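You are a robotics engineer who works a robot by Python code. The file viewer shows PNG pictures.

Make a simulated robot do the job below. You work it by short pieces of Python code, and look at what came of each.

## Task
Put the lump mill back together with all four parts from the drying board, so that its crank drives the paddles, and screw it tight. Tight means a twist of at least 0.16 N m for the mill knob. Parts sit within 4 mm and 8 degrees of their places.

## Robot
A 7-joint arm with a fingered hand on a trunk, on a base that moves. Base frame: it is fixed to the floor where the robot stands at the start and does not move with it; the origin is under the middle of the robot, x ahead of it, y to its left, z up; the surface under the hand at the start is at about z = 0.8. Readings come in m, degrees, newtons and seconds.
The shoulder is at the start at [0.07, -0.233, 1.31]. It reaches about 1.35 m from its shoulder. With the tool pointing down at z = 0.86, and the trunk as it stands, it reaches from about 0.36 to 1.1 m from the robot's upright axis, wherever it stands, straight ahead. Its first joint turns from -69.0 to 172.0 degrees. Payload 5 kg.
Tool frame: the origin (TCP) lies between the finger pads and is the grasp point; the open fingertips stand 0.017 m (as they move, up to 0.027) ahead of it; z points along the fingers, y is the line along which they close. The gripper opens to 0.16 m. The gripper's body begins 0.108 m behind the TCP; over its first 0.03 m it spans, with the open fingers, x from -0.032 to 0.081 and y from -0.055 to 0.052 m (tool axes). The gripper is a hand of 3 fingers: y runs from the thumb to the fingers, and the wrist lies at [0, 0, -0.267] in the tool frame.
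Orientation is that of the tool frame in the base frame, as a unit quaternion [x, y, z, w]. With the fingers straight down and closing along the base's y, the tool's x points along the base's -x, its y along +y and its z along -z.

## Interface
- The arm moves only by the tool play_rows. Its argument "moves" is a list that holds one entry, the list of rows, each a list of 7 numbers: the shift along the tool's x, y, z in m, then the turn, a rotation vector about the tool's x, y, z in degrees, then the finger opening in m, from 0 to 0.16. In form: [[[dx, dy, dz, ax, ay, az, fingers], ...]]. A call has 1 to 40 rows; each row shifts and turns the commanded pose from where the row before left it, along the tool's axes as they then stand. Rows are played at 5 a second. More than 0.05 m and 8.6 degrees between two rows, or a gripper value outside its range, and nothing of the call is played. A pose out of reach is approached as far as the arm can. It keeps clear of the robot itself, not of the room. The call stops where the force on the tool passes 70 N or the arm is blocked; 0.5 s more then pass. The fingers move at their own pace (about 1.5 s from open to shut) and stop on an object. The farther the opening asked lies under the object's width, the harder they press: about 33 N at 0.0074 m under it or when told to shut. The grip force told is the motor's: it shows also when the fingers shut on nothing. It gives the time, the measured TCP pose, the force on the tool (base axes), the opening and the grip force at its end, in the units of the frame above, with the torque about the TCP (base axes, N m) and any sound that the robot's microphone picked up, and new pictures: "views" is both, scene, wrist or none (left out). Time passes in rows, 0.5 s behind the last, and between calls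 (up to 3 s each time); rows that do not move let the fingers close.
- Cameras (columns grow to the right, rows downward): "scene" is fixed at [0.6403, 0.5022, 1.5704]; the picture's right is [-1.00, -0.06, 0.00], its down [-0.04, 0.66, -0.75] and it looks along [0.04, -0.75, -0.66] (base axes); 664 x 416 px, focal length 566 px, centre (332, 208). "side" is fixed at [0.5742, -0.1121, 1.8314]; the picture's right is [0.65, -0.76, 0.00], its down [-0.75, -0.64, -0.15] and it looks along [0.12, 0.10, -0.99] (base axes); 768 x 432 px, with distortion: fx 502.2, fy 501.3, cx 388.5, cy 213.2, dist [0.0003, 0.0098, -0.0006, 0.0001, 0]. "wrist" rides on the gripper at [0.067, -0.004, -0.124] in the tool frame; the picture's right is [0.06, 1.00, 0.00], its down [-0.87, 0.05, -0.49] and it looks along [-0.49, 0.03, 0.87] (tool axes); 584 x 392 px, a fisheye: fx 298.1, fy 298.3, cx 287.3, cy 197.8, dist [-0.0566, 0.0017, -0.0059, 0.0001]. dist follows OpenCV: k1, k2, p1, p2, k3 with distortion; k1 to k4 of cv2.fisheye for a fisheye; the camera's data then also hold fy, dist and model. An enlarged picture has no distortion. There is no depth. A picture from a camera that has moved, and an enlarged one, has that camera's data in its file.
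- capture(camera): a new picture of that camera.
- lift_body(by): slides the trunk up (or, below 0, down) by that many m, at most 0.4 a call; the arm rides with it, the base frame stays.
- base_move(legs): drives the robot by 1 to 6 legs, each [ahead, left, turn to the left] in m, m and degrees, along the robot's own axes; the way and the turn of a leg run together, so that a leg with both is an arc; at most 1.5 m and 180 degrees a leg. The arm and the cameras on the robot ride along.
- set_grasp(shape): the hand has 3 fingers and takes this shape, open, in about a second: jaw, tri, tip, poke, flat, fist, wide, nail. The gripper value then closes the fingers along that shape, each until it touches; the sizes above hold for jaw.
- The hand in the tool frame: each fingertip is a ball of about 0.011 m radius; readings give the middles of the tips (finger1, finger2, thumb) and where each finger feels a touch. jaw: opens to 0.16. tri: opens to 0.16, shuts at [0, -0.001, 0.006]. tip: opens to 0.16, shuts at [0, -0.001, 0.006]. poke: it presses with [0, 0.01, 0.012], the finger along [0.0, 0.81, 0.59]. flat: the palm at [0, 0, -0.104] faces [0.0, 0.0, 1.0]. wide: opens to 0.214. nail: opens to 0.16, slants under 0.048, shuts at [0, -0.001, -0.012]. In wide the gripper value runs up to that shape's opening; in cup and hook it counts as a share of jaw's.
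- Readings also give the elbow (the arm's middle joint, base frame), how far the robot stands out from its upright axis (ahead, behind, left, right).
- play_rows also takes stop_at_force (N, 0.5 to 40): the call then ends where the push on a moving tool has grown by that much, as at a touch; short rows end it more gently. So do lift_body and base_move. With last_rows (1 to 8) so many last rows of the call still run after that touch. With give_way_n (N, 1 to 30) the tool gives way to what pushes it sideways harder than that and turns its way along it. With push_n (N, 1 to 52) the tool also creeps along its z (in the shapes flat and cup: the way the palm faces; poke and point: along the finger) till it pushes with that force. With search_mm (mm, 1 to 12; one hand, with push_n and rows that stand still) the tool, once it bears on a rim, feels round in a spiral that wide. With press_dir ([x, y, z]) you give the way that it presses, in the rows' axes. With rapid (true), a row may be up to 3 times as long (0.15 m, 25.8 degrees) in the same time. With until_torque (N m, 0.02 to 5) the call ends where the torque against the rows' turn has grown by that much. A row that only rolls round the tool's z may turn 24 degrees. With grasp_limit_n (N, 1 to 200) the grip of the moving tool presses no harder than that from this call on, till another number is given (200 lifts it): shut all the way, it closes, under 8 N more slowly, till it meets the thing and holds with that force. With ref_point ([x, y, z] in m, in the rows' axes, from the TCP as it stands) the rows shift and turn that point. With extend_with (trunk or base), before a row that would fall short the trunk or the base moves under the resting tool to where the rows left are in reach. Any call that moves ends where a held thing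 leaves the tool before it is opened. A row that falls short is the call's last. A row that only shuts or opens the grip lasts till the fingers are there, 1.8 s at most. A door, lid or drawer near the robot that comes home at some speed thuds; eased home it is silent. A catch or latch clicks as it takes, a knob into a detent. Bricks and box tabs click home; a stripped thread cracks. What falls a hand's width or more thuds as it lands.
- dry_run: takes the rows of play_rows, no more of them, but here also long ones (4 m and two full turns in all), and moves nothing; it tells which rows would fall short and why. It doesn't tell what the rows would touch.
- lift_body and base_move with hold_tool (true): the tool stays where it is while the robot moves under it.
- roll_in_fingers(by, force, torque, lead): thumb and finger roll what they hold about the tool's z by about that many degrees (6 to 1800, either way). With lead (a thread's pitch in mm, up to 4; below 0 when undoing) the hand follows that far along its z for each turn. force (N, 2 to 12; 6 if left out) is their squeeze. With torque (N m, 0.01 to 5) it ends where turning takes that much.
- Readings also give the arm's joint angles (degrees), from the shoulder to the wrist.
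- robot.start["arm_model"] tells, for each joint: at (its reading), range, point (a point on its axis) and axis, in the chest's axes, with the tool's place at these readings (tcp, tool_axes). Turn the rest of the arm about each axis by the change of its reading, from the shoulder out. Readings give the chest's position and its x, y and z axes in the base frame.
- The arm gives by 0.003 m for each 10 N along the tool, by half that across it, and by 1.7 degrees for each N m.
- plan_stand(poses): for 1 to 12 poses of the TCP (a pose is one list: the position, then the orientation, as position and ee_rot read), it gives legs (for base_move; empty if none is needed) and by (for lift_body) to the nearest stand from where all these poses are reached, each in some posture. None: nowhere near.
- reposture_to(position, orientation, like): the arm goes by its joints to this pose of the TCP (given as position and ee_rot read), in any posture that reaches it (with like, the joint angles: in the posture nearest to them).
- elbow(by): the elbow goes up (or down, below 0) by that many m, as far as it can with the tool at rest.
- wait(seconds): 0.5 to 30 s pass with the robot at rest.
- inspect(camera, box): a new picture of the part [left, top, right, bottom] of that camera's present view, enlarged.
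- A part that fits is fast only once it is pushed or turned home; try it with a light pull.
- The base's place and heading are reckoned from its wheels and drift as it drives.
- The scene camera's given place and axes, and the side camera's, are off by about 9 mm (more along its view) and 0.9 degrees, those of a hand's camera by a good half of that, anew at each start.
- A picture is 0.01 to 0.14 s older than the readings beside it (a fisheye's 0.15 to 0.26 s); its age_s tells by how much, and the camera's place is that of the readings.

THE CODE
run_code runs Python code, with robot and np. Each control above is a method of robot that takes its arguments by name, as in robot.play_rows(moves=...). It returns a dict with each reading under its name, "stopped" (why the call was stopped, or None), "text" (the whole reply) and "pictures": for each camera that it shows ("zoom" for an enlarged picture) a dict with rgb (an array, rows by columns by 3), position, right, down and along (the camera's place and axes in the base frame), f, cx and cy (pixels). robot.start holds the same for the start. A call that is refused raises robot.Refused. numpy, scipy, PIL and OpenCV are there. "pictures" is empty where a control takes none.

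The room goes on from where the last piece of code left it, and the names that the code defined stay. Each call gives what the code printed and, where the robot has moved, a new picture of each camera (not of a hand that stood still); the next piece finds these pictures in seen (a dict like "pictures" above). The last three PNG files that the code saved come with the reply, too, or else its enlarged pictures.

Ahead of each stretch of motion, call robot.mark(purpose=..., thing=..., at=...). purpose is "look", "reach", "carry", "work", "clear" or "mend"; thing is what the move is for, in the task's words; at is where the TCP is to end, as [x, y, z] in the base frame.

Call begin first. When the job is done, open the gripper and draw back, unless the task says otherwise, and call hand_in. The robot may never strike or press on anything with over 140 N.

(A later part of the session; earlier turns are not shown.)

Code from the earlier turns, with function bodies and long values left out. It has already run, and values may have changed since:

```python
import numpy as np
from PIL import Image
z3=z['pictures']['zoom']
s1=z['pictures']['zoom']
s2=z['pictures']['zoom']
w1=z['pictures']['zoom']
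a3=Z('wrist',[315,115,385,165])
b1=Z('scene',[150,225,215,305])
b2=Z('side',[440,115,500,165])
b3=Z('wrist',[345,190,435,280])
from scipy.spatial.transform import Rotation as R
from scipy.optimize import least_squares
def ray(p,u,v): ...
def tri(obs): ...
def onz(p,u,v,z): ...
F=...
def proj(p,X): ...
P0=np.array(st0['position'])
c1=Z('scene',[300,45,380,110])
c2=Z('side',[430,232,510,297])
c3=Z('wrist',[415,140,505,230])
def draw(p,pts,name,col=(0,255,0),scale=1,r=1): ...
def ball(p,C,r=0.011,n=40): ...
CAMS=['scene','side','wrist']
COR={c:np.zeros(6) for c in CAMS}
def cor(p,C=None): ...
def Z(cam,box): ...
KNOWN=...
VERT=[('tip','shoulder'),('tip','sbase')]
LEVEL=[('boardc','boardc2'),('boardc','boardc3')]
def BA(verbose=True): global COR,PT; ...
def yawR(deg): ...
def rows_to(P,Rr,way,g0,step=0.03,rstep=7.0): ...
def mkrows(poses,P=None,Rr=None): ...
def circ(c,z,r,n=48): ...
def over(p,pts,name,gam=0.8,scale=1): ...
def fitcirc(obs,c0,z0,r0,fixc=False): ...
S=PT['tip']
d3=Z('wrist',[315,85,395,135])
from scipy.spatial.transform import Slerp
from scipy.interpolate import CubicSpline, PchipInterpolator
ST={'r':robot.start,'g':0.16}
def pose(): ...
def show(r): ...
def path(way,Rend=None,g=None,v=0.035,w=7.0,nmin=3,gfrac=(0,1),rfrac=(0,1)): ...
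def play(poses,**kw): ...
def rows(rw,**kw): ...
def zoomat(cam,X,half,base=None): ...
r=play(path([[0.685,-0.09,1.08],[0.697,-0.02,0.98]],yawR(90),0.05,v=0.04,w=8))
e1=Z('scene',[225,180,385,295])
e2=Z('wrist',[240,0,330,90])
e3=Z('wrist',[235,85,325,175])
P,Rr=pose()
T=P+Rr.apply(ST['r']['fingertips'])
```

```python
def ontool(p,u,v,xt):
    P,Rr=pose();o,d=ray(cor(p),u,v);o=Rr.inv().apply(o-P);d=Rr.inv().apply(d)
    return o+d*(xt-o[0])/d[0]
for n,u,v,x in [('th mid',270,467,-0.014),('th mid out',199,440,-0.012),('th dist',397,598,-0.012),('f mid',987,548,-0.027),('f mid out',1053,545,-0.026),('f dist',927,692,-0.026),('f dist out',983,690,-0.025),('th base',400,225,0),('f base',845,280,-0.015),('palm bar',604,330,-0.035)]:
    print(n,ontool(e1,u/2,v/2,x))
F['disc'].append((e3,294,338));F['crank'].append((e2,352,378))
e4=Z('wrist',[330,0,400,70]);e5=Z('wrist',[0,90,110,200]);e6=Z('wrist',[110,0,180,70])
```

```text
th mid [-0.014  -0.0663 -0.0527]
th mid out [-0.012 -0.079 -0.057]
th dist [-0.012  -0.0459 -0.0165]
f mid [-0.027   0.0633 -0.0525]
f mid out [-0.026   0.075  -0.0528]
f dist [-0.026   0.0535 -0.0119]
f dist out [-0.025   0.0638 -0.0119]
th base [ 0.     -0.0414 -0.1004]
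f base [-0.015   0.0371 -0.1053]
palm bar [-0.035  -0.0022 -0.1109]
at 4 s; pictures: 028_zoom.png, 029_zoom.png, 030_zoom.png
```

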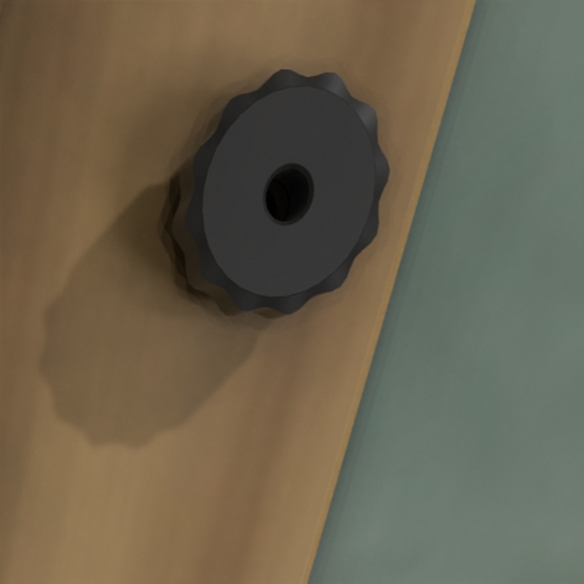

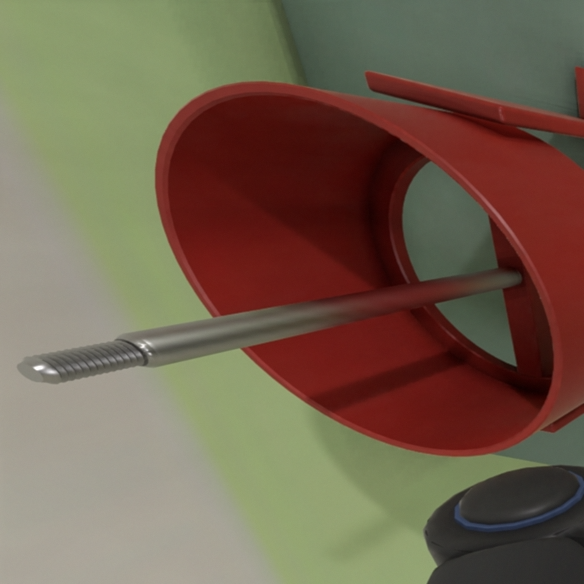

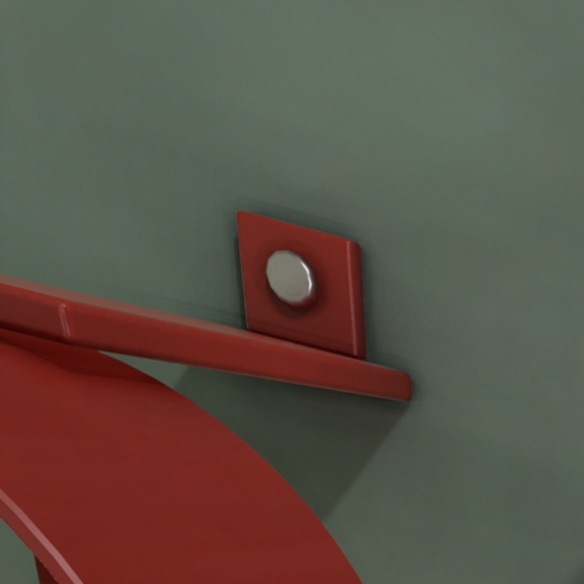

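```python
F['knob'].append((e4,289,193));F['bolt'].append((e6,289,277));F['tip'].append((e5,37,369));F['shoulder'].append((e5,138,350));F['sbase'].append((e5,511,278))
P,Rr=pose();T=P+Rr.apply(ST['r']['fingertips'])
KNOWN+= [(e1,459/2,633/2,T[2],0.0012),(e1,837/2,709/2,T[1],0.0012),(e1,845/2,587/2,T[0],0.0015)]
BA()
print('hub top',fitcirc([(e3,226,336),(e3,361,338),(e3,294,271),(e3,293,404)],PT['disc'],0.828,0.011,True))
print('hub hole',fitcirc([(e3,262,338),(e3,326,338),(e3,294,307),(e3,293,370)],PT['disc'],0.828,0.004,True))
print('disc',fitcirc([(z3,153,220),(z3,490,220),(z3,322,80),(z3,322,364),(s2,182,118),(s2,377,118),(s2,279,22),(s2,279,212),(w1,257,380),(w1,435,345),(w1,365,276),(w1,325,450),(e3,130,20),(e3,500,45),(e3,60,483),(e3,520,502)],PT['disc'],0.81,0.053,True))
```

```text
tip [ 0.8735 -0.0435  1.0122] sc[-0.   0.1] si[0.1 0.3] wr[ 0.4 -0. ] wr[0.  0.2]
shoulder [ 0.8734 -0.0435  0.9978] sc[-0.1 -0.2] si[ 0.2 -0.2] wr[-0. -0.] wr[ 0.1 -0. ]
sbase [ 0.8735 -0.0434  0.883 ] sc[ 0.1 -0.2] si[-0.6 -0.3] wr[-1.1 -0. ] wr[-0.2 -1.1]
padtop [ 0.7318 -0.1296  0.9234] sc[-0.2  0.1] si[0.  0.2] wr[0.1 0. ]
disc [ 0.7    -0.001   0.8287] sc[0.4 0. ] si[ 0.3 -0.4] wr[-0.1 -0.1] wr[-0.1  0. ]
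knob [ 0.628  -0.1269  0.8289] sc[0.  0.1] si[ 0.1 -0.6] wr[ 0.2 -0.5] wr[-0.  -0.1]
crank [ 0.6895 -0.0818  0.8276] sc[ 0.  -0.1] si[-0.   0.5] wr[-0.2  0.2] wr[-0.1  0.1]
bolt [ 0.861  -0.1193  0.8054] si[-0.1  0.2] wr[-0.3  1. ] wr[0. 0.]
boardc [ 0.597  -0.188   0.8084] sc[-0.4  0.2] wr[-0.1 -0.6]
boardc2 [ 0.7653 -0.2007  0.8084] sc[0.3 0. ] wr[0.  0.8]
boardc3 [0.6213 0.1096 0.8084] si[0.1 0.2] wr[0.2 0.2]
known scene [-0.4 -0.3]
known scene [0.3 0.1]
known side [-2.5 -0.1]
known side [-2.7 -0.2]
known wrist [ 2.3 -1.2]
known wrist [ 1.8 -1.6]
known scene [-0.4  0.1]
known scene [0.3 0.3]
known scene [-0.8  0.5]
scene [1.45   2.5121 2.9428] [-0.8563  0.8555  0.1437]
side [-0.4266  1.7251 -0.6143] [ 0.2217 -0.2825 -0.0905]
wrist [ 3.8943 -0.8602  1.8978] [ 0.06   -0.0026 -0.2205]
sd {'tip': [1.1, 1.3, 1.3], 'shoulder': [1.1, 1.3, 1.4], 'sbase': [1.1, 1.3, 1.7], 'padtop': [0.7, 0.8, 1.5], 'disc': [0.8, 0.8, 1.6], 'knob': [0.6, 0.5, 1.9], 'crank': [0.7, 0.6, 1.9]}
hub top (array([0.8291, 0.0108]), array([-0.1, -0. ,  0. ,  0. ]))
hub hole (array([0.8291, 0.0051]), array([-0.1,  0.1,  0. ,  0. ]))
disc (array([0.8112, 0.0529]), array([ 0.9,  0.3, -0.5, -0.1,  0.4,  0.2, -0.7, -0.1,  0.4,  0.5, -0.4,  0.6, -1.1, -0.2, -0.2, -0.1]))
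at 4 s; pictures: none, as the robot has not moved
```

```python
r=play(path([[0.7015,-0.004,0.90],[0.7025,-0.001,0.837]],yawR(90),0.036,v=0.03))
f1=zoomat('scene',[0.70,0,0.835],35);f2=zoomat('wrist',PT['disc'],80)
P,Rr=pose();T=P+Rr.apply(ST['r']['fingertips']);print(T)
D=PT['disc']
over(f1,[ball(cor(f1),t) for t in T]+[circ(D,0.829,0.0108),circ(D,0.811,0.053)],'f1.png',0.6)
over(f2,[ball(cor(f2),t) for t in T]+[circ(D,0.829,0.0108),circ(D,0.829,0.005)],'f2.png',0.6)
```

```text
t 6.0 stopped None pos [0.7026, 0.0024, 0.8378] rot(yaw90 rel) [-0.08  0.08  0.16] F [0.9, 0.3, 0.8] T [-0.02, 0.0, -0.02] w 0.0376 gf 0.0
  tips [[0.0149, 0.0281, 0.0065], [-0.0148, 0.0278, 0.0058], [-0.0002, -0.03, 0.0049]] j [107.3, 12.9, -128.7, 105.3, -52.9, 7.6, -1.0] elbow [0.6083, -0.33, 1.4531]
   {"joints allow a turn about the tool's z of": [180.0, -180.0]}
[[ 0.6745 -0.0126  0.8314]
 [ 0.6748  0.0171  0.832 ]
 [ 0.7326  0.0027  0.8329]]
at 6 s; pictures: scene, wrist, side, f1.png, f2.png
```

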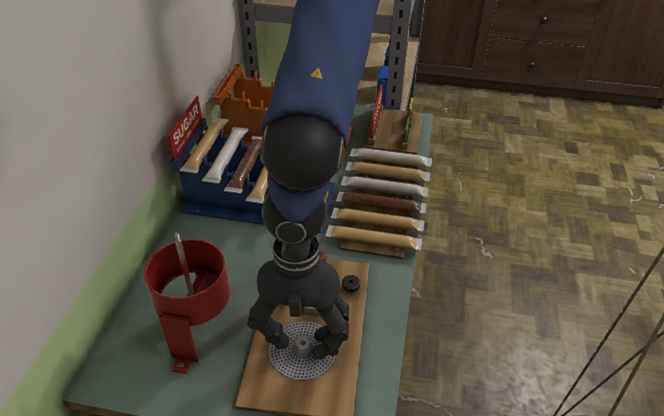

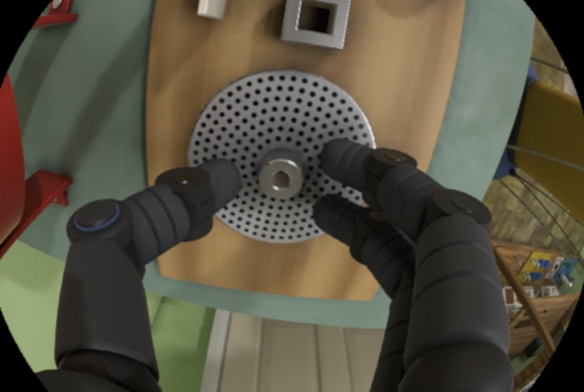

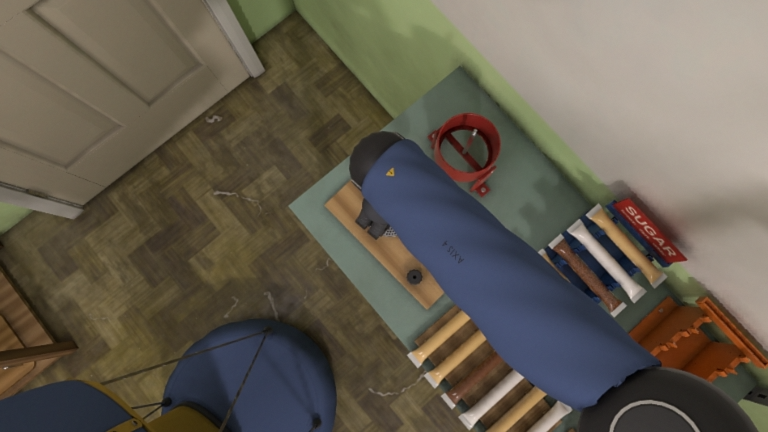

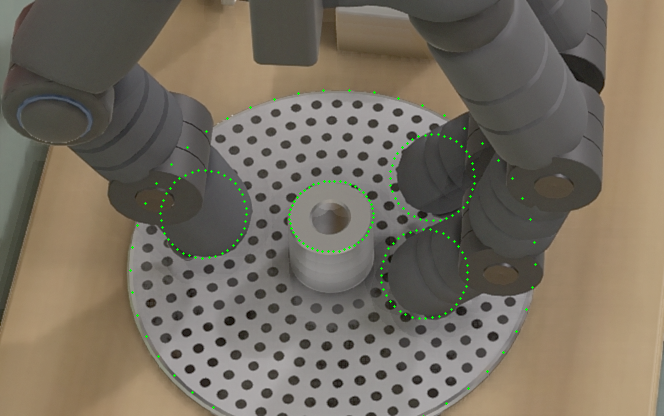

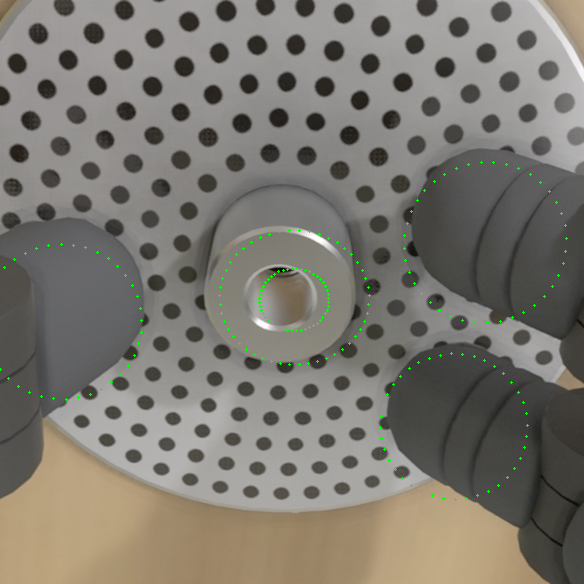

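```python
F['disc'].append((f2,280.5,297))
F['disc'].append((f1,330,217))
KNOWN=KNOWN[:2]+KNOWN[6:]
KNOWN+=[(f2,492,234,T[0],0.0008),(f2,462,420,T[1],0.0008),(f2,64,310,T[2],0.0012),(f1,435,175,T[0],0.001),(f1,425,273,T[1],0.001),(f1,207,213,T[2],0.001)]
f3=Z('wrist',[265,0,365,100])
BA()
over(f2,[ball(cor(f2),t) for t in T]+[circ(PT['disc'],PT['disc'][2],0.0108),circ(PT['disc'],PT['disc'][2],0.005),circ(PT['disc'],0.8115,0.053,120)],'f2.png',0.6)
over(f3,[PT['crank'][None]],'f3.png')
```

```text
tip [ 0.8743 -0.0432  1.0128] sc[-0.1  0.1] si[0.  0.2] wr[ 0.6 -0.1] wr[0.  0.1]
shoulder [ 0.8743 -0.0432  0.9984] sc[-0.1 -0.2] si[ 0.2 -0.3] wr[ 0.2 -0.1] wr[ 0.1 -0.2]
sbase [ 0.8743 -0.0431  0.8833] sc[ 0.1 -0.2] si[-0.5 -0.2] wr[-1.1 -0. ] wr[-0.3 -1.3]
padtop [ 0.7324 -0.1295  0.9236] sc[-0.3  0.1] si[0.  0.3] wr[0.1 0. ]
disc [ 0.7009 -0.0005  0.8287] sc[0.2 0.2] si[ 0.5 -0.7] wr[-0.1  0.2] wr[-0.5 -0.1] wr[1.7 0.1] sc[ 0. -0.]
knob [ 0.6284 -0.1267  0.829 ] sc[ 0.1 -0. ] si[-0.  -0.5] wr[ 0.3 -0.6] wr[-0.1 -0.1]
crank [ 0.69   -0.0815  0.8277] sc[ 0.1 -0. ] si[-0.1  0.5] wr[-0.   0.2] wr[-0.1  0.1]
bolt [ 0.8619 -0.119   0.8054] si[0.  0.2] wr[-0.2  1. ] wr[0. 0.]
boardc [ 0.5974 -0.188   0.8084] sc[-0.4  0.1] wr[-0.1 -0.5]
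boardc2 [ 0.766  -0.2008  0.8084] sc[0.3 0.1] wr[-0.1  0.8]
boardc3 [0.6215 0.1103 0.8084] si[0.  0.2] wr[0.1 0.2]
known scene [-0.4  0.2]
known scene [0.4 0.6]
known scene [0.2 0. ]
known scene [0.7 0.1]
known scene [-0.4  0.4]
known wrist [-0.6  0.6]
known wrist [-0.9  0.1]
known wrist [0.7 1. ]
known scene [-0.2  0.2]
known scene [ 0.4 -0.3]
known scene [-0.2 -0.1]
scene [1.7035 2.8253 0.8813] [-0.826   0.8168  0.2081]
side [ 1.3705  1.6728 -2.4899] [ 0.2541 -0.3842 -0.1272]
wrist [ 3.0395 -0.1914  1.2193] [ 0.0514  0.0725 -0.1952]
sd {'tip': [0.7, 0.9, 0.9], 'shoulder': [0.7, 0.9, 0.9], 'sbase': [0.7, 0.9, 1.2], 'padtop': [0.5, 0.6, 1.0], 'disc': [0.5, 0.5, 0.9], 'knob': [0.5, 0.4, 1.4], 'crank': [0.5, 0.5, 1.3]}
at 6 s; pictures: f2.png, f3.png
```

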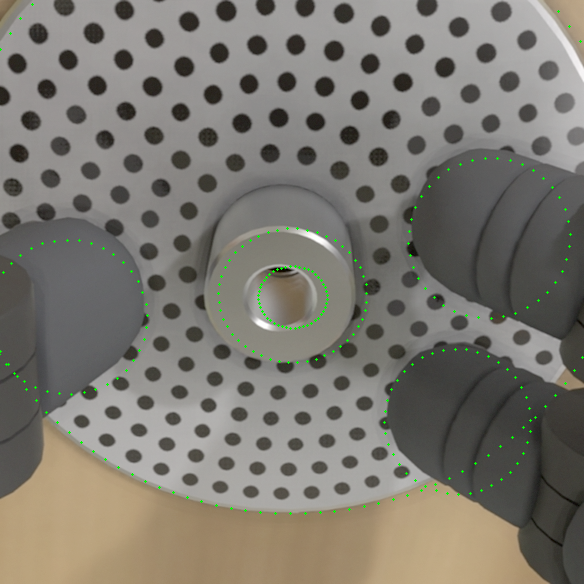

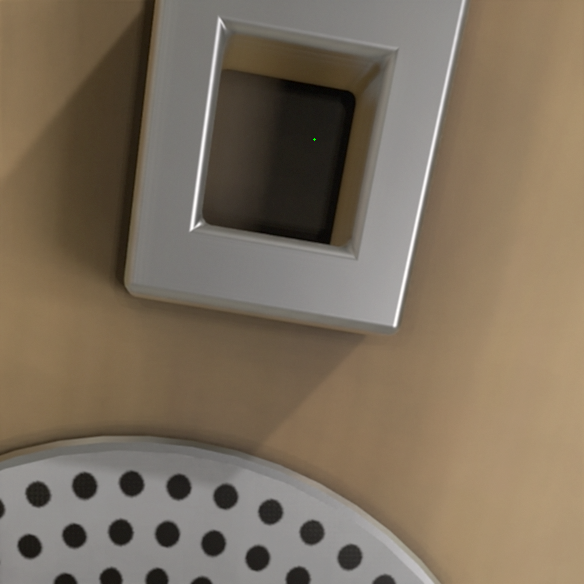

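```python
# per-stop error of the pose reading
for p in (w1,a3,b3,c3,c1,c2,d3): p['shot']=0
for p in (e1,e2,e3,e4,e5,e6): p['shot']=1
for p in (f1,f2,f3): p['shot']=2
SH={0:np.zeros(6),1:np.zeros(6),2:np.zeros(6)}
SHP={0:P0,1:np.array([0.6971,-0.021,0.9815]),2:pose()[0]}
def shot_apply(s,X,E=None):
    e=(E or SH).get(s,np.zeros(6));c=SHP.get(s,np.zeros(3))
    return c+R.from_rotvec(e[3:]).apply(X-c)+e[:3]
def cor(p,C=None,E=None):
    C=(C or COR)[p['cam']]
    M=np.stack([p['right'],p['down'],p['along']],1).astype(float)
    U,_,Vt=np.linalg.svd(M);M=U@Vt
    M2=M@R.from_rotvec(C[3:]).as_matrix();pos=np.array(p['position'])+M@C[:3]
    if p['cam']=='wrist' and p.get('shot') in (E or SH):
        pos=shot_apply(p['shot'],pos,E);M2=R.from_rotvec((E or SH)[p['shot']][3:]).as_matrix()@M2
    q=dict(p);q['position']=pos;q['right'],q['down'],q['along']=M2.T
    return q
def BA(verbose=True):
    global COR,PT,SH
    names=list(F);shs=list(SH);n0=18+6*len(shs)
    x0=np.concatenate([COR[c] for c in CAMS]+[SH[s] for s in shs]+[tri([(cor(p),u,v) for p,u,v in F[n]])[0] for n in names])
    def unp(x): return {c:x[6*i:6*i+6] for i,c in enumerate(CAMS)},{s:x[18+6*i:24+6*i] for i,s in enumerate(shs)},{n:x[n0+3*i:n0+3+3*i] for i,n in enumerate(names)}
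    def res(x,rep=False):
        C,E,P=unp(x);r=[];cache={}
        def cc(p):
            if id(p) not in cache: cache[id(p)]=cor(p,C,E)
            return cache[id(p)]
        for c in CAMS:
            s=0.55 if c=='wrist' else 1
            r+=list(C[c][:3]/(0.006*s))+list(C[c][3:]/np.radians(0.6*s))
        for s in shs: r+=list(E[s][:3]/0.0008)+list(E[s][3:]/np.radians(0.12))
        for n in names:
            es=[]
            for p,u,v in F[n]:
                q=cc(p);d=(P[n]-q['position'])@q['along']
                e=(proj(q,P[n])[0]-[u,v]);sig=np.hypot(1.5,0.0002*q['f']/d)
                r+=list(e/sig);es.append(p['cam'][:2]+str(np.round(e*d/q['f']*1000,1)))
            if rep: print(n,P[n],' '.join(es))
        ks=[]
        for p,u,v,X,s in KNOWN:
            X=shot_apply(p['shot'],X,E)
            q=cc(p);d=(X-q['position'])@q['along'];e=(proj(q,X)[0]-[u,v])*d/q['f'];r+=list(e/s)
            ks.append(p['cam'][:2]+str(np.round(e*1000,1)))
        if rep: print(' '.join(ks))
        for a,b in VERT: r+=list((P[a]-P[b])[:2]/0.0003)
        for a,b in LEVEL: r.append((P[a]-P[b])[2]/0.0005)
        return np.array(r)
    s=least_squares(res,x0,x_scale=0.001,loss='soft_l1')
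    COR,SH,PT=unp(s.x)
    if verbose:
        res(s.x,True)
        for c in CAMS: print(c,COR[c][:3]*1000,np.degrees(COR[c][3:]))
        for k in SH: print('shot',k,np.round(SH[k][:3]*1000,1),np.round(np.degrees(SH[k][3:]),2))
F['crank'].append((f3,291,140))
BA()
def truepose(s):
    P,Rr=pose();return shot_apply(s,P),R.from_rotvec(SH[s][3:])*Rr
Pt,Rt=truepose(2);print('hub in tool',Rt.inv().apply(PT['disc']-Pt))
```

```text
tip [ 0.8746 -0.0432  1.0127] sc[-0.1  0.1] si[0.  0.2] wr[ 0.4 -0.1] wr[-0.   0.1]
shoulder [ 0.8745 -0.0431  0.9983] sc[-0.1 -0.2] si[ 0.1 -0.2] wr[ 0.  -0.1] wr[ 0.1 -0.1]
sbase [ 0.8747 -0.043   0.8833] sc[ 0.1 -0.3] si[-0.5 -0.2] wr[-1.  -0.1] wr[-0.1 -1.1]
padtop [ 0.7328 -0.1293  0.9237] sc[-0.3  0. ] si[-0.   0.2] wr[0.1 0. ]
disc [ 0.7012 -0.0005  0.8287] sc[0.2 0.1] si[ 0.5 -0.5] wr[-0.1  0. ] wr[-0.1 -0. ] wr[0.2 0. ] sc[-0.  -0.1]
knob [ 0.629  -0.1264  0.8289] sc[-0.   0.1] si[-0.  -0.6] wr[ 0.3 -0.4] wr[ 0.  -0.1]
crank [ 0.6906 -0.0812  0.8274] sc[-0.2  0.2] si[-0.   0.4] wr[-0.1  0.3] wr[-0.1  0.1] wr[ 0.1 -0.1]
bolt [ 0.8621 -0.1189  0.8059] si[0.1 0.3] wr[-0.   1.2] wr[0. 0.]
boardc [ 0.5978 -0.1877  0.8083] sc[-0.3  0.2] wr[-0.2 -0.5]
boardc2 [ 0.7664 -0.2006  0.8083] sc[0.3 0. ] wr[0.  0.9]
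boardc3 [0.6222 0.1103 0.8083] si[0.1 0.2] wr[0.2 0.2]
sc[0.  0.1] sc[0.8 0.5] sc[-0.3  0.1] sc[0.1 0.3] sc[-0.9  0.6] wr[-1.1  0.4] wr[-1.3 -0. ] wr[0.1 0.8] sc[0.8 0. ] sc[ 1.3 -0.4] sc[ 0.8 -0.3]
scene [2.0616 1.9512 1.2701] [-0.8871  0.7678  0.1804]
side [ 1.0846  1.7973 -1.7287] [ 0.2871 -0.3549 -0.1081]
wrist [3.9689 0.0078 1.5607] [ 0.0632 -0.0755 -0.1928]
shot 0 [0.  0.4 0.3] [ 0.01 -0.01  0.02]
shot 1 [ 0.8 -0.1 -0.3] [-0.01 -0.03  0.01]
shot 2 [-0.7 -0.3  0. ] [-0.01  0.   -0.02]
hub in tool [0.0026 0.0007 0.0092]
at 6 s; pictures: none, as the robot has not moved
```

```python
r=rows([[0.0016,-0.0011,0.004,0,0,0,0.032],[0.001,-0.0007,0.0038,0,0,0,0.028],[0,0,0,0,0,0,0.0],[0,0,0,0,0,0,0.0],[0,0,0,0,0,0,0.0]],grasp_limit_n=14)
print(r['text'])
g1=zoomat('scene',[0.70,0,0.86],50);g2=zoomat('wrist',PT['disc'],80)
```

```text
t 8.2 stopped None pos [0.7038, -0.0015, 0.8301] rot(yaw90 rel) [-0.08 -0.08  0.16] F [-0.1, -1.3, -0.3] T [0.01, 0.02, -0.02] w 0.011 gf 10.2
  tips [[0.0147, 0.0133, 0.0052], [-0.0152, 0.0186, 0.0056], [0.0002, -0.0153, 0.0045]] j [106.8, 13.1, -129.0, 105.0, -52.6, 7.1, -1.5] elbow [0.6052, -0.3318, 1.4487]
   {'mean force': [-0.07, -0.07, 1.07], 'touch': [[0.008, 0.0089, 0.0045], [-0.0118, 0.0117, 0.0071], [-0.0003, -0.0064, 0.0059]], "joints allow a turn about the tool's z of": [180.0, -170.0]}
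clock: 8.2
position: [0.7038, -0.0015, 0.8301]
ee_rot: [0.708, -0.706, 0.001, 0.0]
force: [-0.1, -1.3, -0.3]
mean force: [-0.07, -0.07, 1.07]
wrist_torque: [0.01, 0.02, -0.02]
grip_width: 0.011
grip_force: 10.2
shape: jaw
fingertips: [[0.0147, 0.0133, 0.0052], [-0.0152, 0.0186, 0.0056], [0.0002, -0.0153, 0.0045]]
touch: [[0.008, 0.0089, 0.0045], [-0.0118, 0.0117, 0.0071], [-0.0003, -0.0064, 0.0059]]
joint angles: [106.8, 13.1, -129.0, 105.0, -52.6, 7.1, -1.5]
elbow: [0.6052, -0.3318, 1.4487]
joints allow a turn about the tool's z of: [180.0, -170.0]
trunk travel left (down, up): [-0.7, 0.24]
robot x, y, heading: [-0.0035, -0.0034, -0.1]
stands out: [0.775, 0.28, 0.28, 0.422]
chest position: [0.008, -0.0033, 1.3089]
chest axes: [[1.0, 0.0, -0.0051], [0.0, 1.0, 0.0022], [0.0051, -0.0022, 1.0]]
at 8 s; pictures: scene, wrist, side, 040_zoom.png, 042_zoom.png
```

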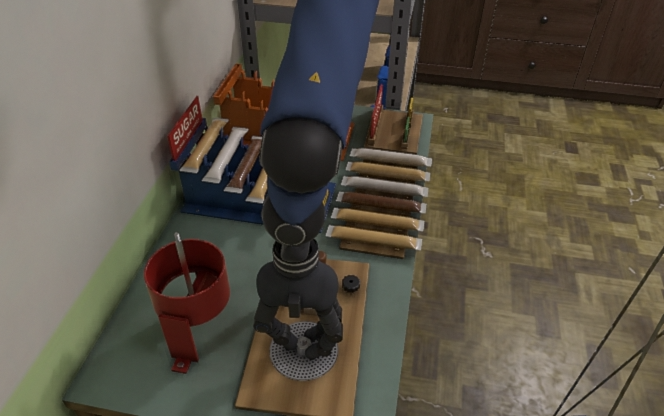

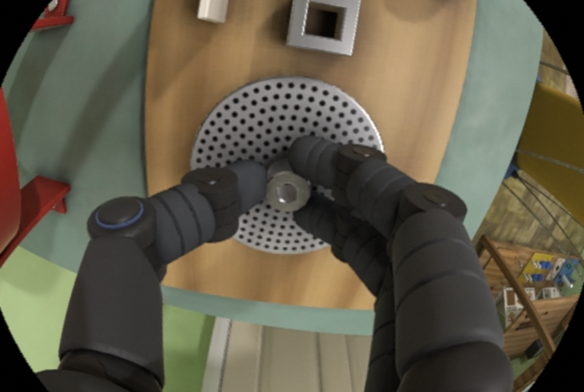

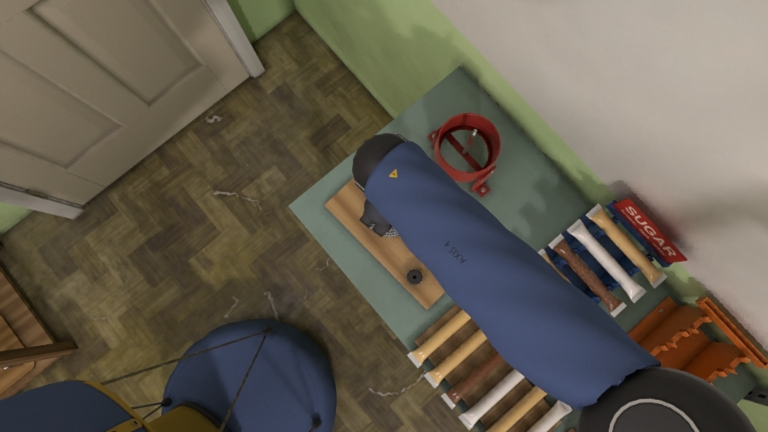

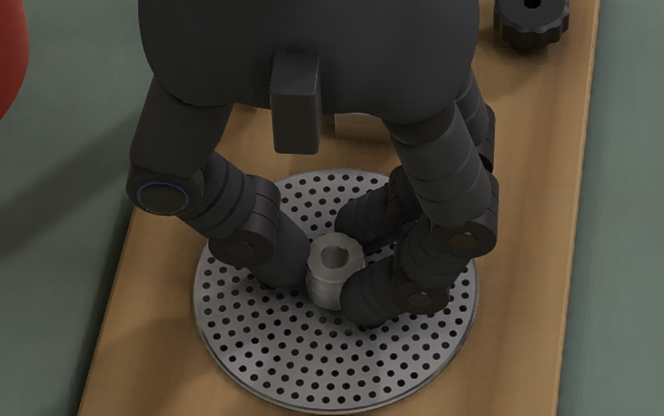

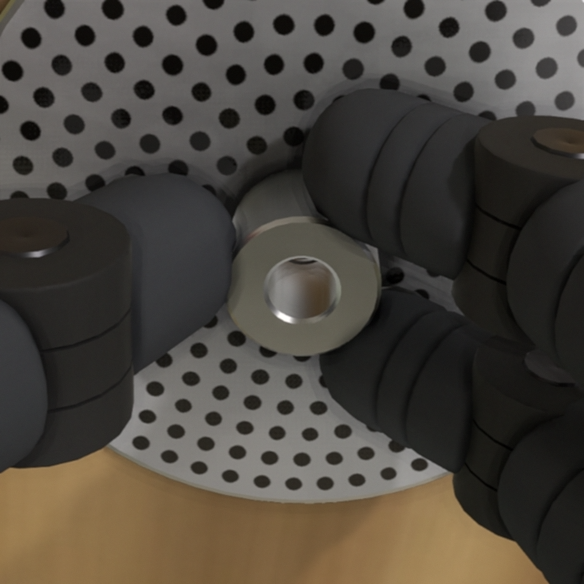

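```python
def toolray(p,u,v):
    q=dict(p);q['shot']=None
    P,Rr=pose();o,d=ray(cor(q),u,v);return Rr.inv().apply(o-P),Rr.inv().apply(d)
def toolz(p,u,v,z):
    o,d=toolray(p,u,v);return o+d*(z-o[2])/d[2]
X,e=tri([(cor(g1),335,256),(cor(g2),303,288)]);P,Rr=pose();print(X,e,Rr.inv().apply(X-P))
print(toolz(g2,303,288,0.0013))
for n,u,v,x in [('th mid',163,197,-0.014),('th mid out',126,183,-0.012),('th dist',240,247,-0.012),('th dist out',208,245,-0.012),('f mid',464,240,-0.027),('f mid out',497,238,-0.026),('f dist',420,300,-0.026),('f dist out',449,298,-0.025)]:
    print(n,ontool(g1,u,v,x))
print('rim inner',fitcirc([(b1,141,255),(b1,380,80),(b1,545,190),(b1,300,376),(b2,114,220),(b2,636,250),(b3,112,340),(b3,270,450),(b3,330,157)],PT['tip'],0.95,0.058))
print('rim outer',fitcirc([(b1,132,255),(b1,380,73),(b1,554,190),(b1,300,384),(s1,375,35),(s1,517,165),(s1,243,165),(s1,380,300),(b3,103,340),(b3,270,458),(b3,330,146),(e5,155,175),(e5,260,82),(e5,480,456)],PT['tip'],0.95,0.058))
```

```text
[ 0.6998 -0.001   0.8276] [np.float64(0.17117040760691699), np.float64(0.17117040760729366)] [-0.0005  0.004   0.0025]
[0.0001 0.0038 0.0013]
th mid [-0.014  -0.0542 -0.0493]
th mid out [-0.012  -0.0672 -0.0539]
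th dist [-0.012  -0.0289 -0.0178]
th dist out [-0.012  -0.0405 -0.0182]
f mid [-0.027   0.0525 -0.0494]
f mid out [-0.026   0.0639 -0.05  ]
f dist [-0.026   0.0371 -0.01  ]
f dist out [-0.025   0.0475 -0.0105]
rim inner (array([ 0.9437,  0.0553,  0.8744, -0.0429]), array([ 0.4,  0.1,  0.7,  0.2, -0.2, -0.2,  0.2, -0.4, -0.8]))
rim outer (array([ 0.9437,  0.0581,  0.8742, -0.043 ]), array([ 0.3,  0.1,  0.2,  0.2, -0.5,  0. , -0.6,  0.3, -0.1,  0.5, -0.1, -0.4, -0.3,  0.3]))
at 8 s; pictures: none, as the robot has not moved
```

```python
sd=dict(robot.start['pictures']['side']);sd['cam']='side'
sc=dict(robot.start['pictures']['scene']);sc['cam']='scene'
for u,v in [(461,67),(540,150),(590,202),(290,207)]: print(onz(cor(sd),u,v,0.80))
for u,v in [(66,400),(130,295),(175,220)]: print(onz(cor(sc),u,v,0.80))
```

```text
[1.0452 0.0908 0.8   ]
[ 1.0091 -0.1557  0.8   ]
[ 0.9882 -0.3039  0.8   ]
[0.5721 0.1642 0.8   ]
[1.0411 0.0961 0.8   ]
[ 1.0079 -0.1011  0.8   ]
[ 0.9776 -0.2902  0.8   ]
at 8 s; pictures: none, as the robot has not moved
```

```python
S=PT['tip'].copy()
robot.mark(purpose='carry',thing='sieve disc',at=[0.878,-0.043,0.925])
ST['g']=0.0
r=play(path([[0.7045,-0.0017,0.87],[0.73,-0.008,0.98],[0.80,-0.026,1.058],[S[0]+0.0038,S[1],1.05]],yawR(90),0.0,v=0.03))
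h1=zoomat('scene',[S[0],S[1],1.02],40);h2=zoomat('wrist',pose()[0],130)
P,Rr=pose();H=P+Rr.apply([0,0.0038,0.002]);print(H)
over(h1,[circ(H,H[2],0.0108),circ(H,H[2]-0.0175,0.053),circ(S,0.9437,0.0581)],'h1.png',0.6)
over(h2,[circ(H,H[2],0.0108),circ(H,H[2]-0.0175,0.053),circ(S,0.9437,0.0581)],'h2.png',0.6)
```

```text
t 11.7 stopped None pos [0.8801, -0.0447, 1.0503] rot(yaw90 rel) [ 0.    0.16 -0.4 ] F [-0.7, 0.0, 0.1] T [0.01, 0.02, -0.04] w 0.01 gf 14.0
  tips [[0.0146, 0.013, 0.0055], [-0.0152, 0.0186, 0.0056], [-0.0001, -0.0146, 0.0034]] j [117.8, 13.0, -126.8, 83.2, -63.3, 30.1, -21.1] elbow [0.572, -0.3294, 1.55]
   {'touch': [[0.0101, 0.0074, 0.0052], [-0.01, 0.0121, 0.0055], [0.0012, -0.0059, 0.0044]], "joints allow a turn about the tool's z of": [200.0, -160.0]}
[ 0.8763 -0.0447  1.0483]
at 12 s; pictures: scene, wrist, side, h1.png, h2.png
```

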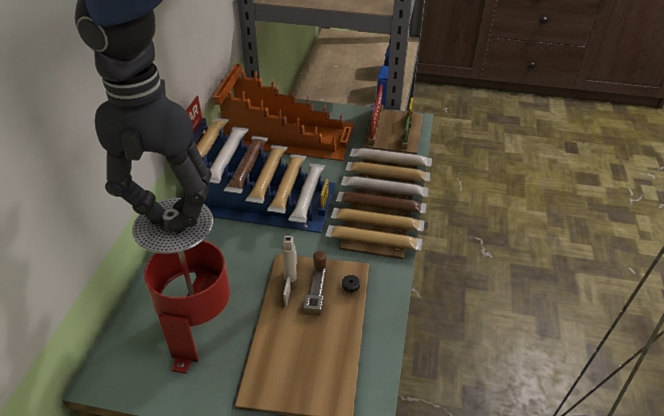

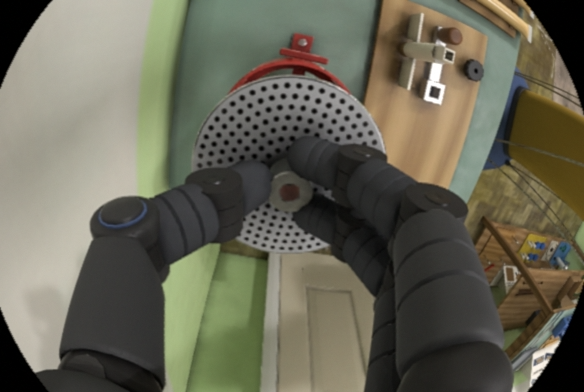

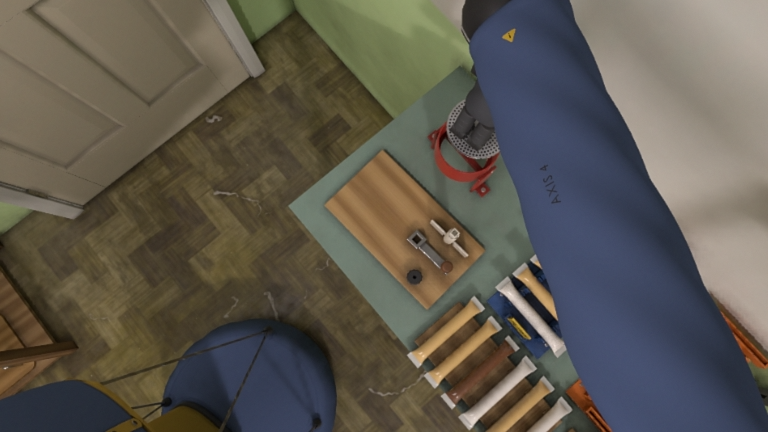

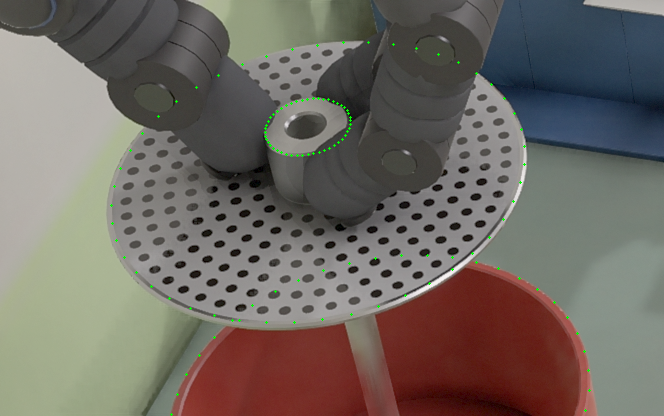

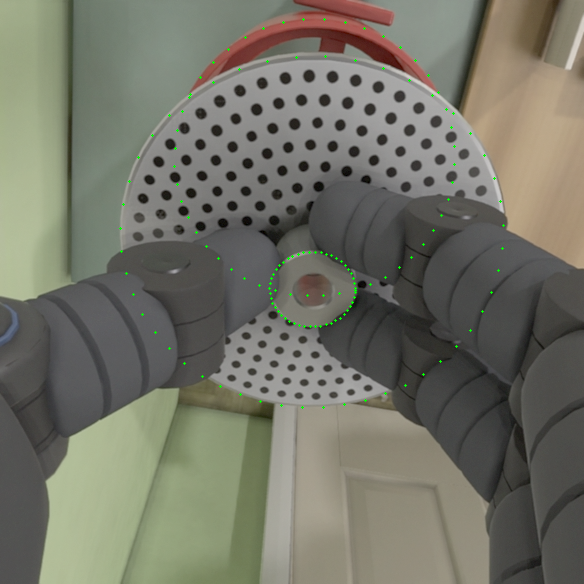

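```python
h3=zoomat('side',H-[0,0,0.0175],35)
over(h3,[circ(H,H[2]-0.0175,0.053,90),circ(S,0.9437,0.0581,90)],'h3.png',0.8)
h4=Z('wrist',[265,20,345,100])
over(h4,[circ(H,H[2]-0.0175,0.053,90),circ(S,0.9437,0.0581,90),PT['bolt'][None]],'h4.png',0.8)
h5=Z('wrist',[390,15,490,115])
over(h5,[PT[k][None] for k in ('padtop','crank','knob')],'h5.png',0.9)
print(proj(cor(h4),PT['bolt']),proj(cor(h5),np.array([PT[k] for k in ('padtop','crank','knob')])))
```

```text
[[273.6431 200.319 ]] [[266.5949 316.3315]
 [173.0478 476.4191]
 [383.2227 354.7529]]
at 12 s; pictures: h3.png, h4.png, h5.png
```

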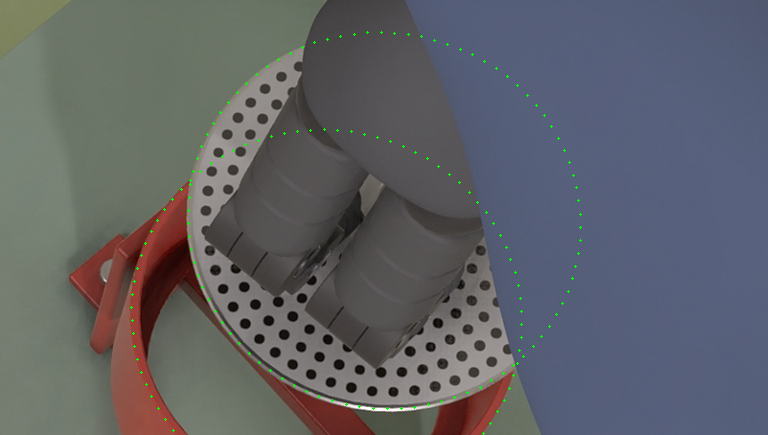

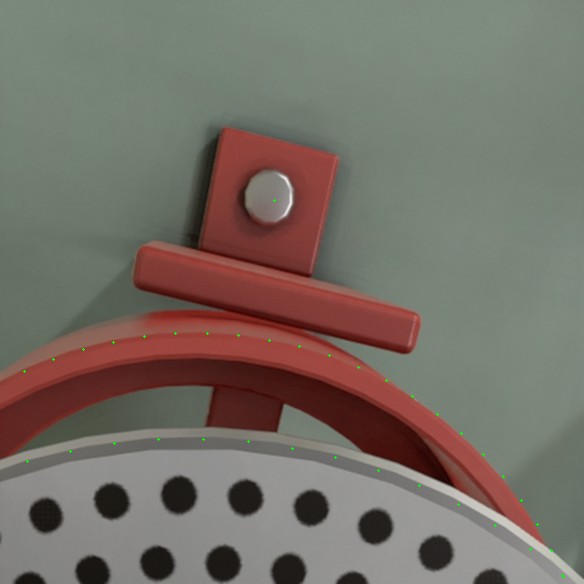

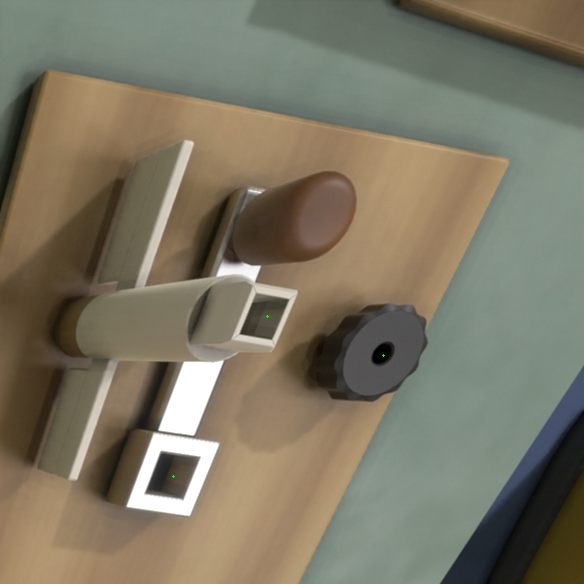

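```python
for p in (h1,h2,h3,h4,h5): p['shot']=3
SH[3]=np.zeros(6);SHP[3]=pose()[0]
F['bolt'].append((h4,269,196));F['padtop'].append((h5,265.5,316.5));F['crank'].append((h5,173,474));F['knob'].append((h5,383,353));F['boardc'].append((h5,507,159));F['boardc2'].append((h5,46,71))
P,Rr=pose()
tx,ty=P[0]-0.0019,P[1]+0.0015
Rk=Rr
r=play([([tx,ty,1.044],Rk,0),([tx,ty,1.038],Rk,0)]+[([tx,ty,z],Rk,0) for z in np.arange(1.034,1.001,-0.004)],stop_at_force=5)
i1=zoomat('scene',[S[0],S[1],1.0],40);i2=zoomat('wrist',pose()[0],80)
```

```text
t 14.0 stopped stopped in row 9: the force on the tool changed by as much as was asked; the commanded pose now lies on the row's line, as far along as the tool got pos [0.877, -0.0437, 1.0203] rot(yaw90 rel) [ 0.16 -0.   -0.32] F [0.5, -0.4, -0.9] T [-0.02, -0.02, -0.02] w 0.0099 gf 13.9
  tips [[0.0146, 0.013, 0.0055], [-0.0152, 0.0186, 0.0056], [-0.0001, -0.0147, 0.0038]] j [115.7, 13.3, -126.6, 83.9, -62.3, 27.7, -20.2] elbow [0.5802, -0.3359, 1.5283]
   {'touch': [[0.0093, 0.0075, 0.0051], [-0.01, 0.011, 0.0061], [0.0007, -0.0063, 0.0058]], "joints allow a turn about the tool's z of": [200.0, -160.0], 'stopped in row 9': "the force on the tool changed by as much as was asked; the commanded pose now lies on the row's line, as far along as the tool got"}
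at 14 s; pictures: scene, wrist, side, 056_zoom.png, 058_zoom.png
```

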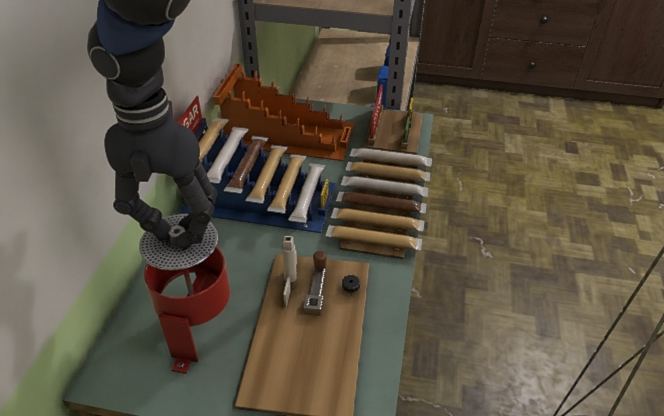

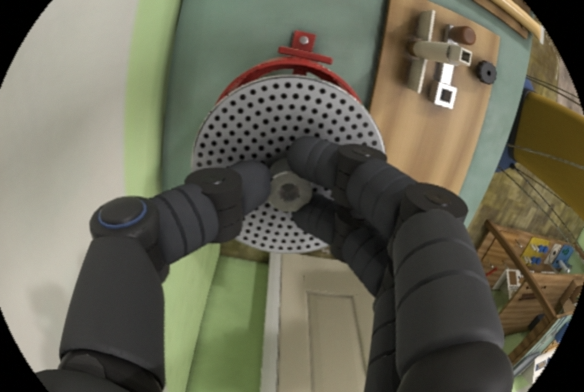

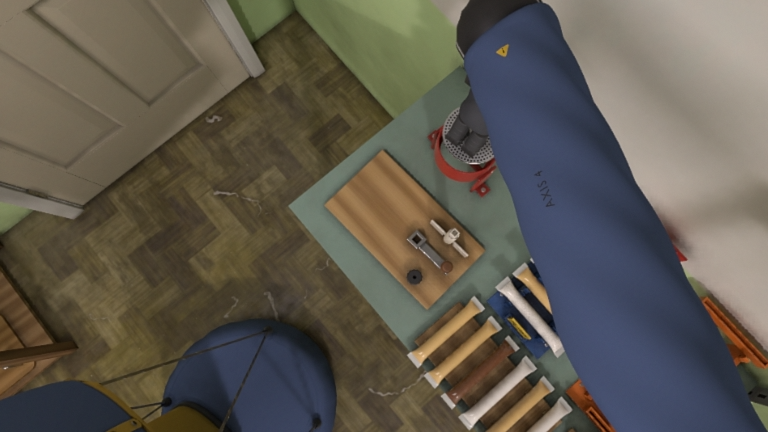

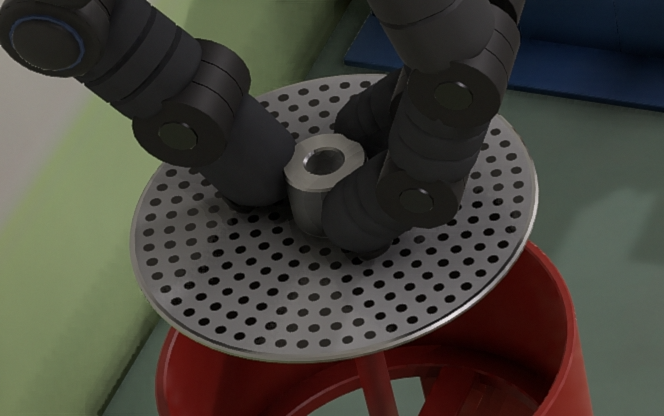

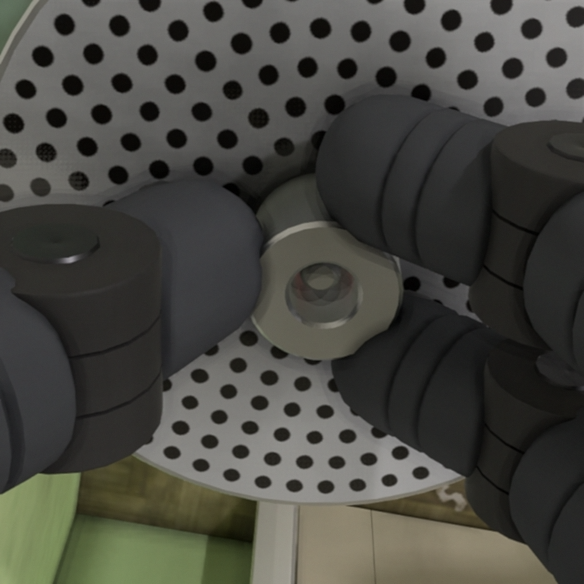

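```python
i3=zoomat('wrist',pose()[0]+[-0.0038,0,-0.004],25)
P,Rr=pose();H=P+Rr.apply([0,0.0038,0.002]);print(H,S)
over(i3,[circ(H,H[2],0.0108),circ(H,H[2],0.005),circ(S,S[2],0.0025,20)],'i3.png',0.5)
over(i1,[circ(H,H[2],0.0108),circ(H,H[2]-0.0175,0.053,90),circ(S,0.9437,0.0581)],'i1.png',0.6)
```

```text
[ 0.8732 -0.0437  1.0183] [ 0.8746 -0.0432  1.0127]
at 14 s; pictures: i3.png, i1.png
```

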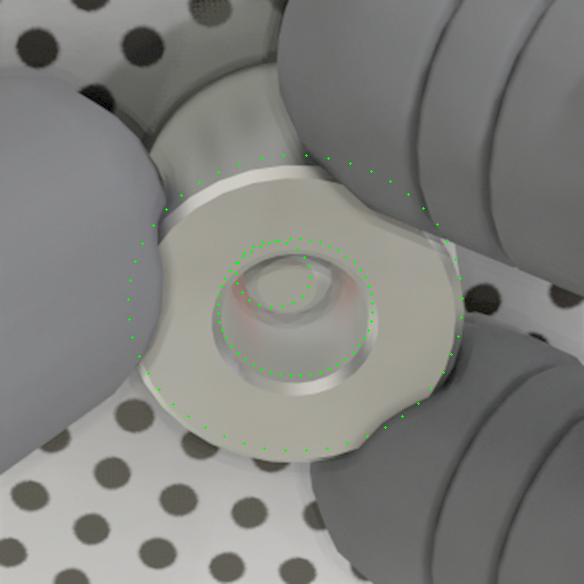

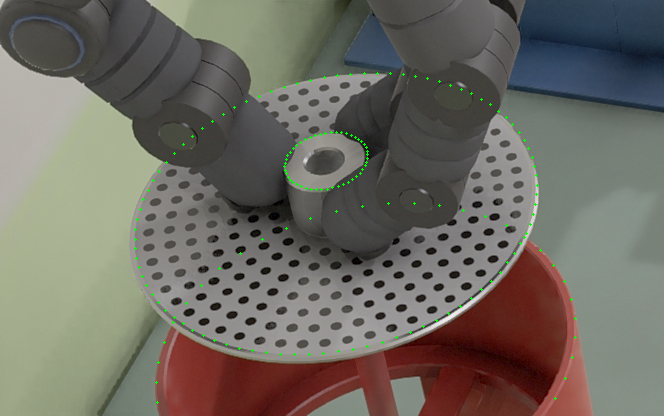

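```python
P,Rr=pose();tx,ty=P[0]+0.0009,P[1]+0.0005
r=play([([tx,ty,P[2]],Rr,0)]+[([tx,ty,z],Rr,0) for z in np.arange(P[2]-0.003,0.975,-0.005)],stop_at_force=7)
i2=zoomat('wrist',pose()[0],80)
```

```text
t 16.4 stopped None pos [0.8768, -0.0423, 0.9752] rot(yaw90 rel) [ 0.    0.16 -0.49] F [-1.3, -1.8, 0.9] T [0.0, 0.04, 0.04] w 0.0098 gf 14.3
  tips [[0.0146, 0.013, 0.0055], [-0.0152, 0.0186, 0.0056], [-0.0001, -0.0147, 0.0038]] j [112.6, 13.0, -127.0, 83.3, -61.1, 25.1, -19.9] elbow [0.5886, -0.3299, 1.5017]
   {'touch': [[0.0092, 0.0074, 0.0046], [-0.0097, 0.0106, 0.0067], [0.0023, -0.0066, 0.0067]], "joints allow a turn about the tool's z of": [200.0, -160.0]}
at 16 s; pictures: scene, wrist, side, 064_zoom.png
```

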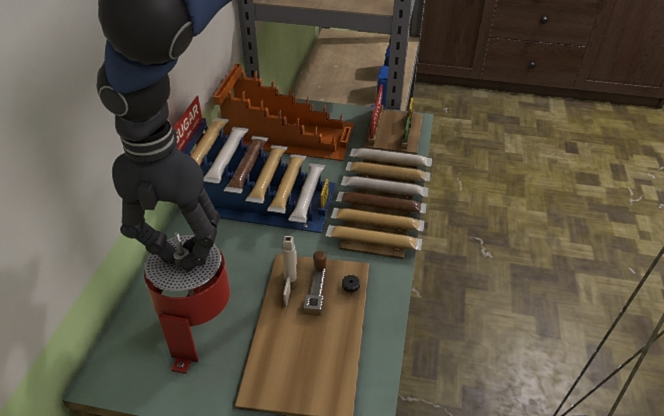

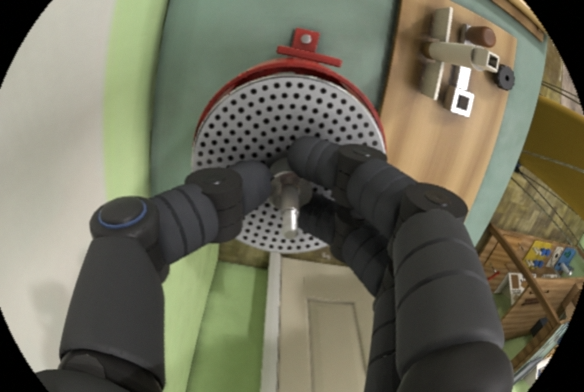

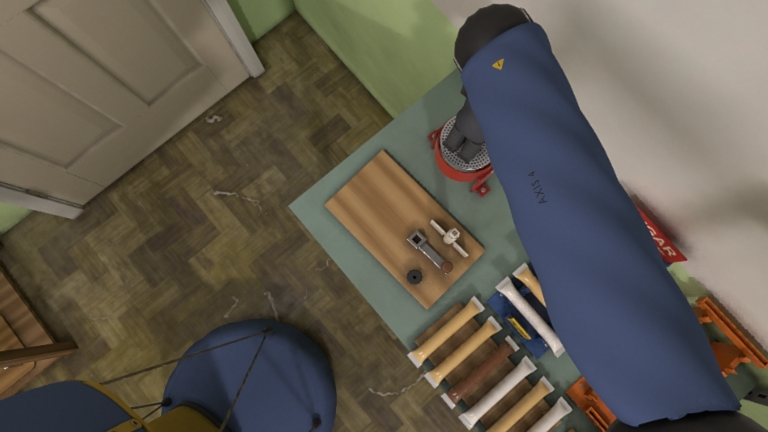

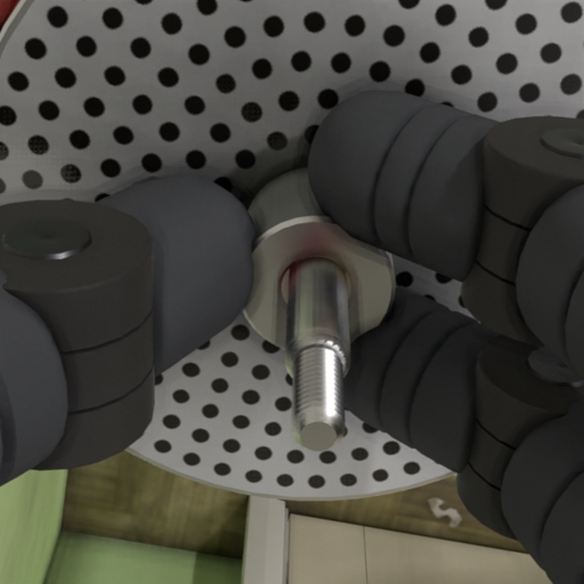

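```python
i2['shot']=4;SH[4]=np.zeros(6);SHP[4]=pose()[0]
F['tip'].append((i2,319,435))
P,Rr=pose();print('tip in tool',toolz(i2,319,435,P[2]-S[2]))
tx,ty=P[0]-0.0002,P[1]-0.0007
r=play([([tx,ty,z],Rr,0) for z in np.linspace(P[2]-0.005,0.926,10)],stop_at_force=7)
j1=zoomat('scene',[S[0],S[1],0.95],45);j2=zoomat('wrist',pose()[0],150)
```

```text
tip in tool [ 0.0039  0.0029 -0.0375]
t 18.8 stopped None pos [0.8774, -0.0432, 0.9272] rot(yaw90 rel) [ 0.16  0.16 -0.49] F [-0.1, -1.9, -0.2] T [0.01, -0.01, -0.01] w 0.0089 gf 13.6
  tips [[0.0146, 0.013, 0.0055], [-0.0145, 0.0167, 0.0069], [-0.0001, -0.0147, 0.0038]] j [108.2, 13.5, -125.3, 82.4, -61.5, 21.2, -20.8] elbow [0.6033, -0.3337, 1.4627]
   {'touch': [[0.0093, 0.0074, 0.0051], [-0.0101, 0.0117, 0.0063], [0.0015, -0.0061, 0.0045]], "joints allow a turn about the tool's z of": [200.0, -160.0]}
at 19 s; pictures: scene, wrist, side, 068_zoom.png, 070_zoom.png
```

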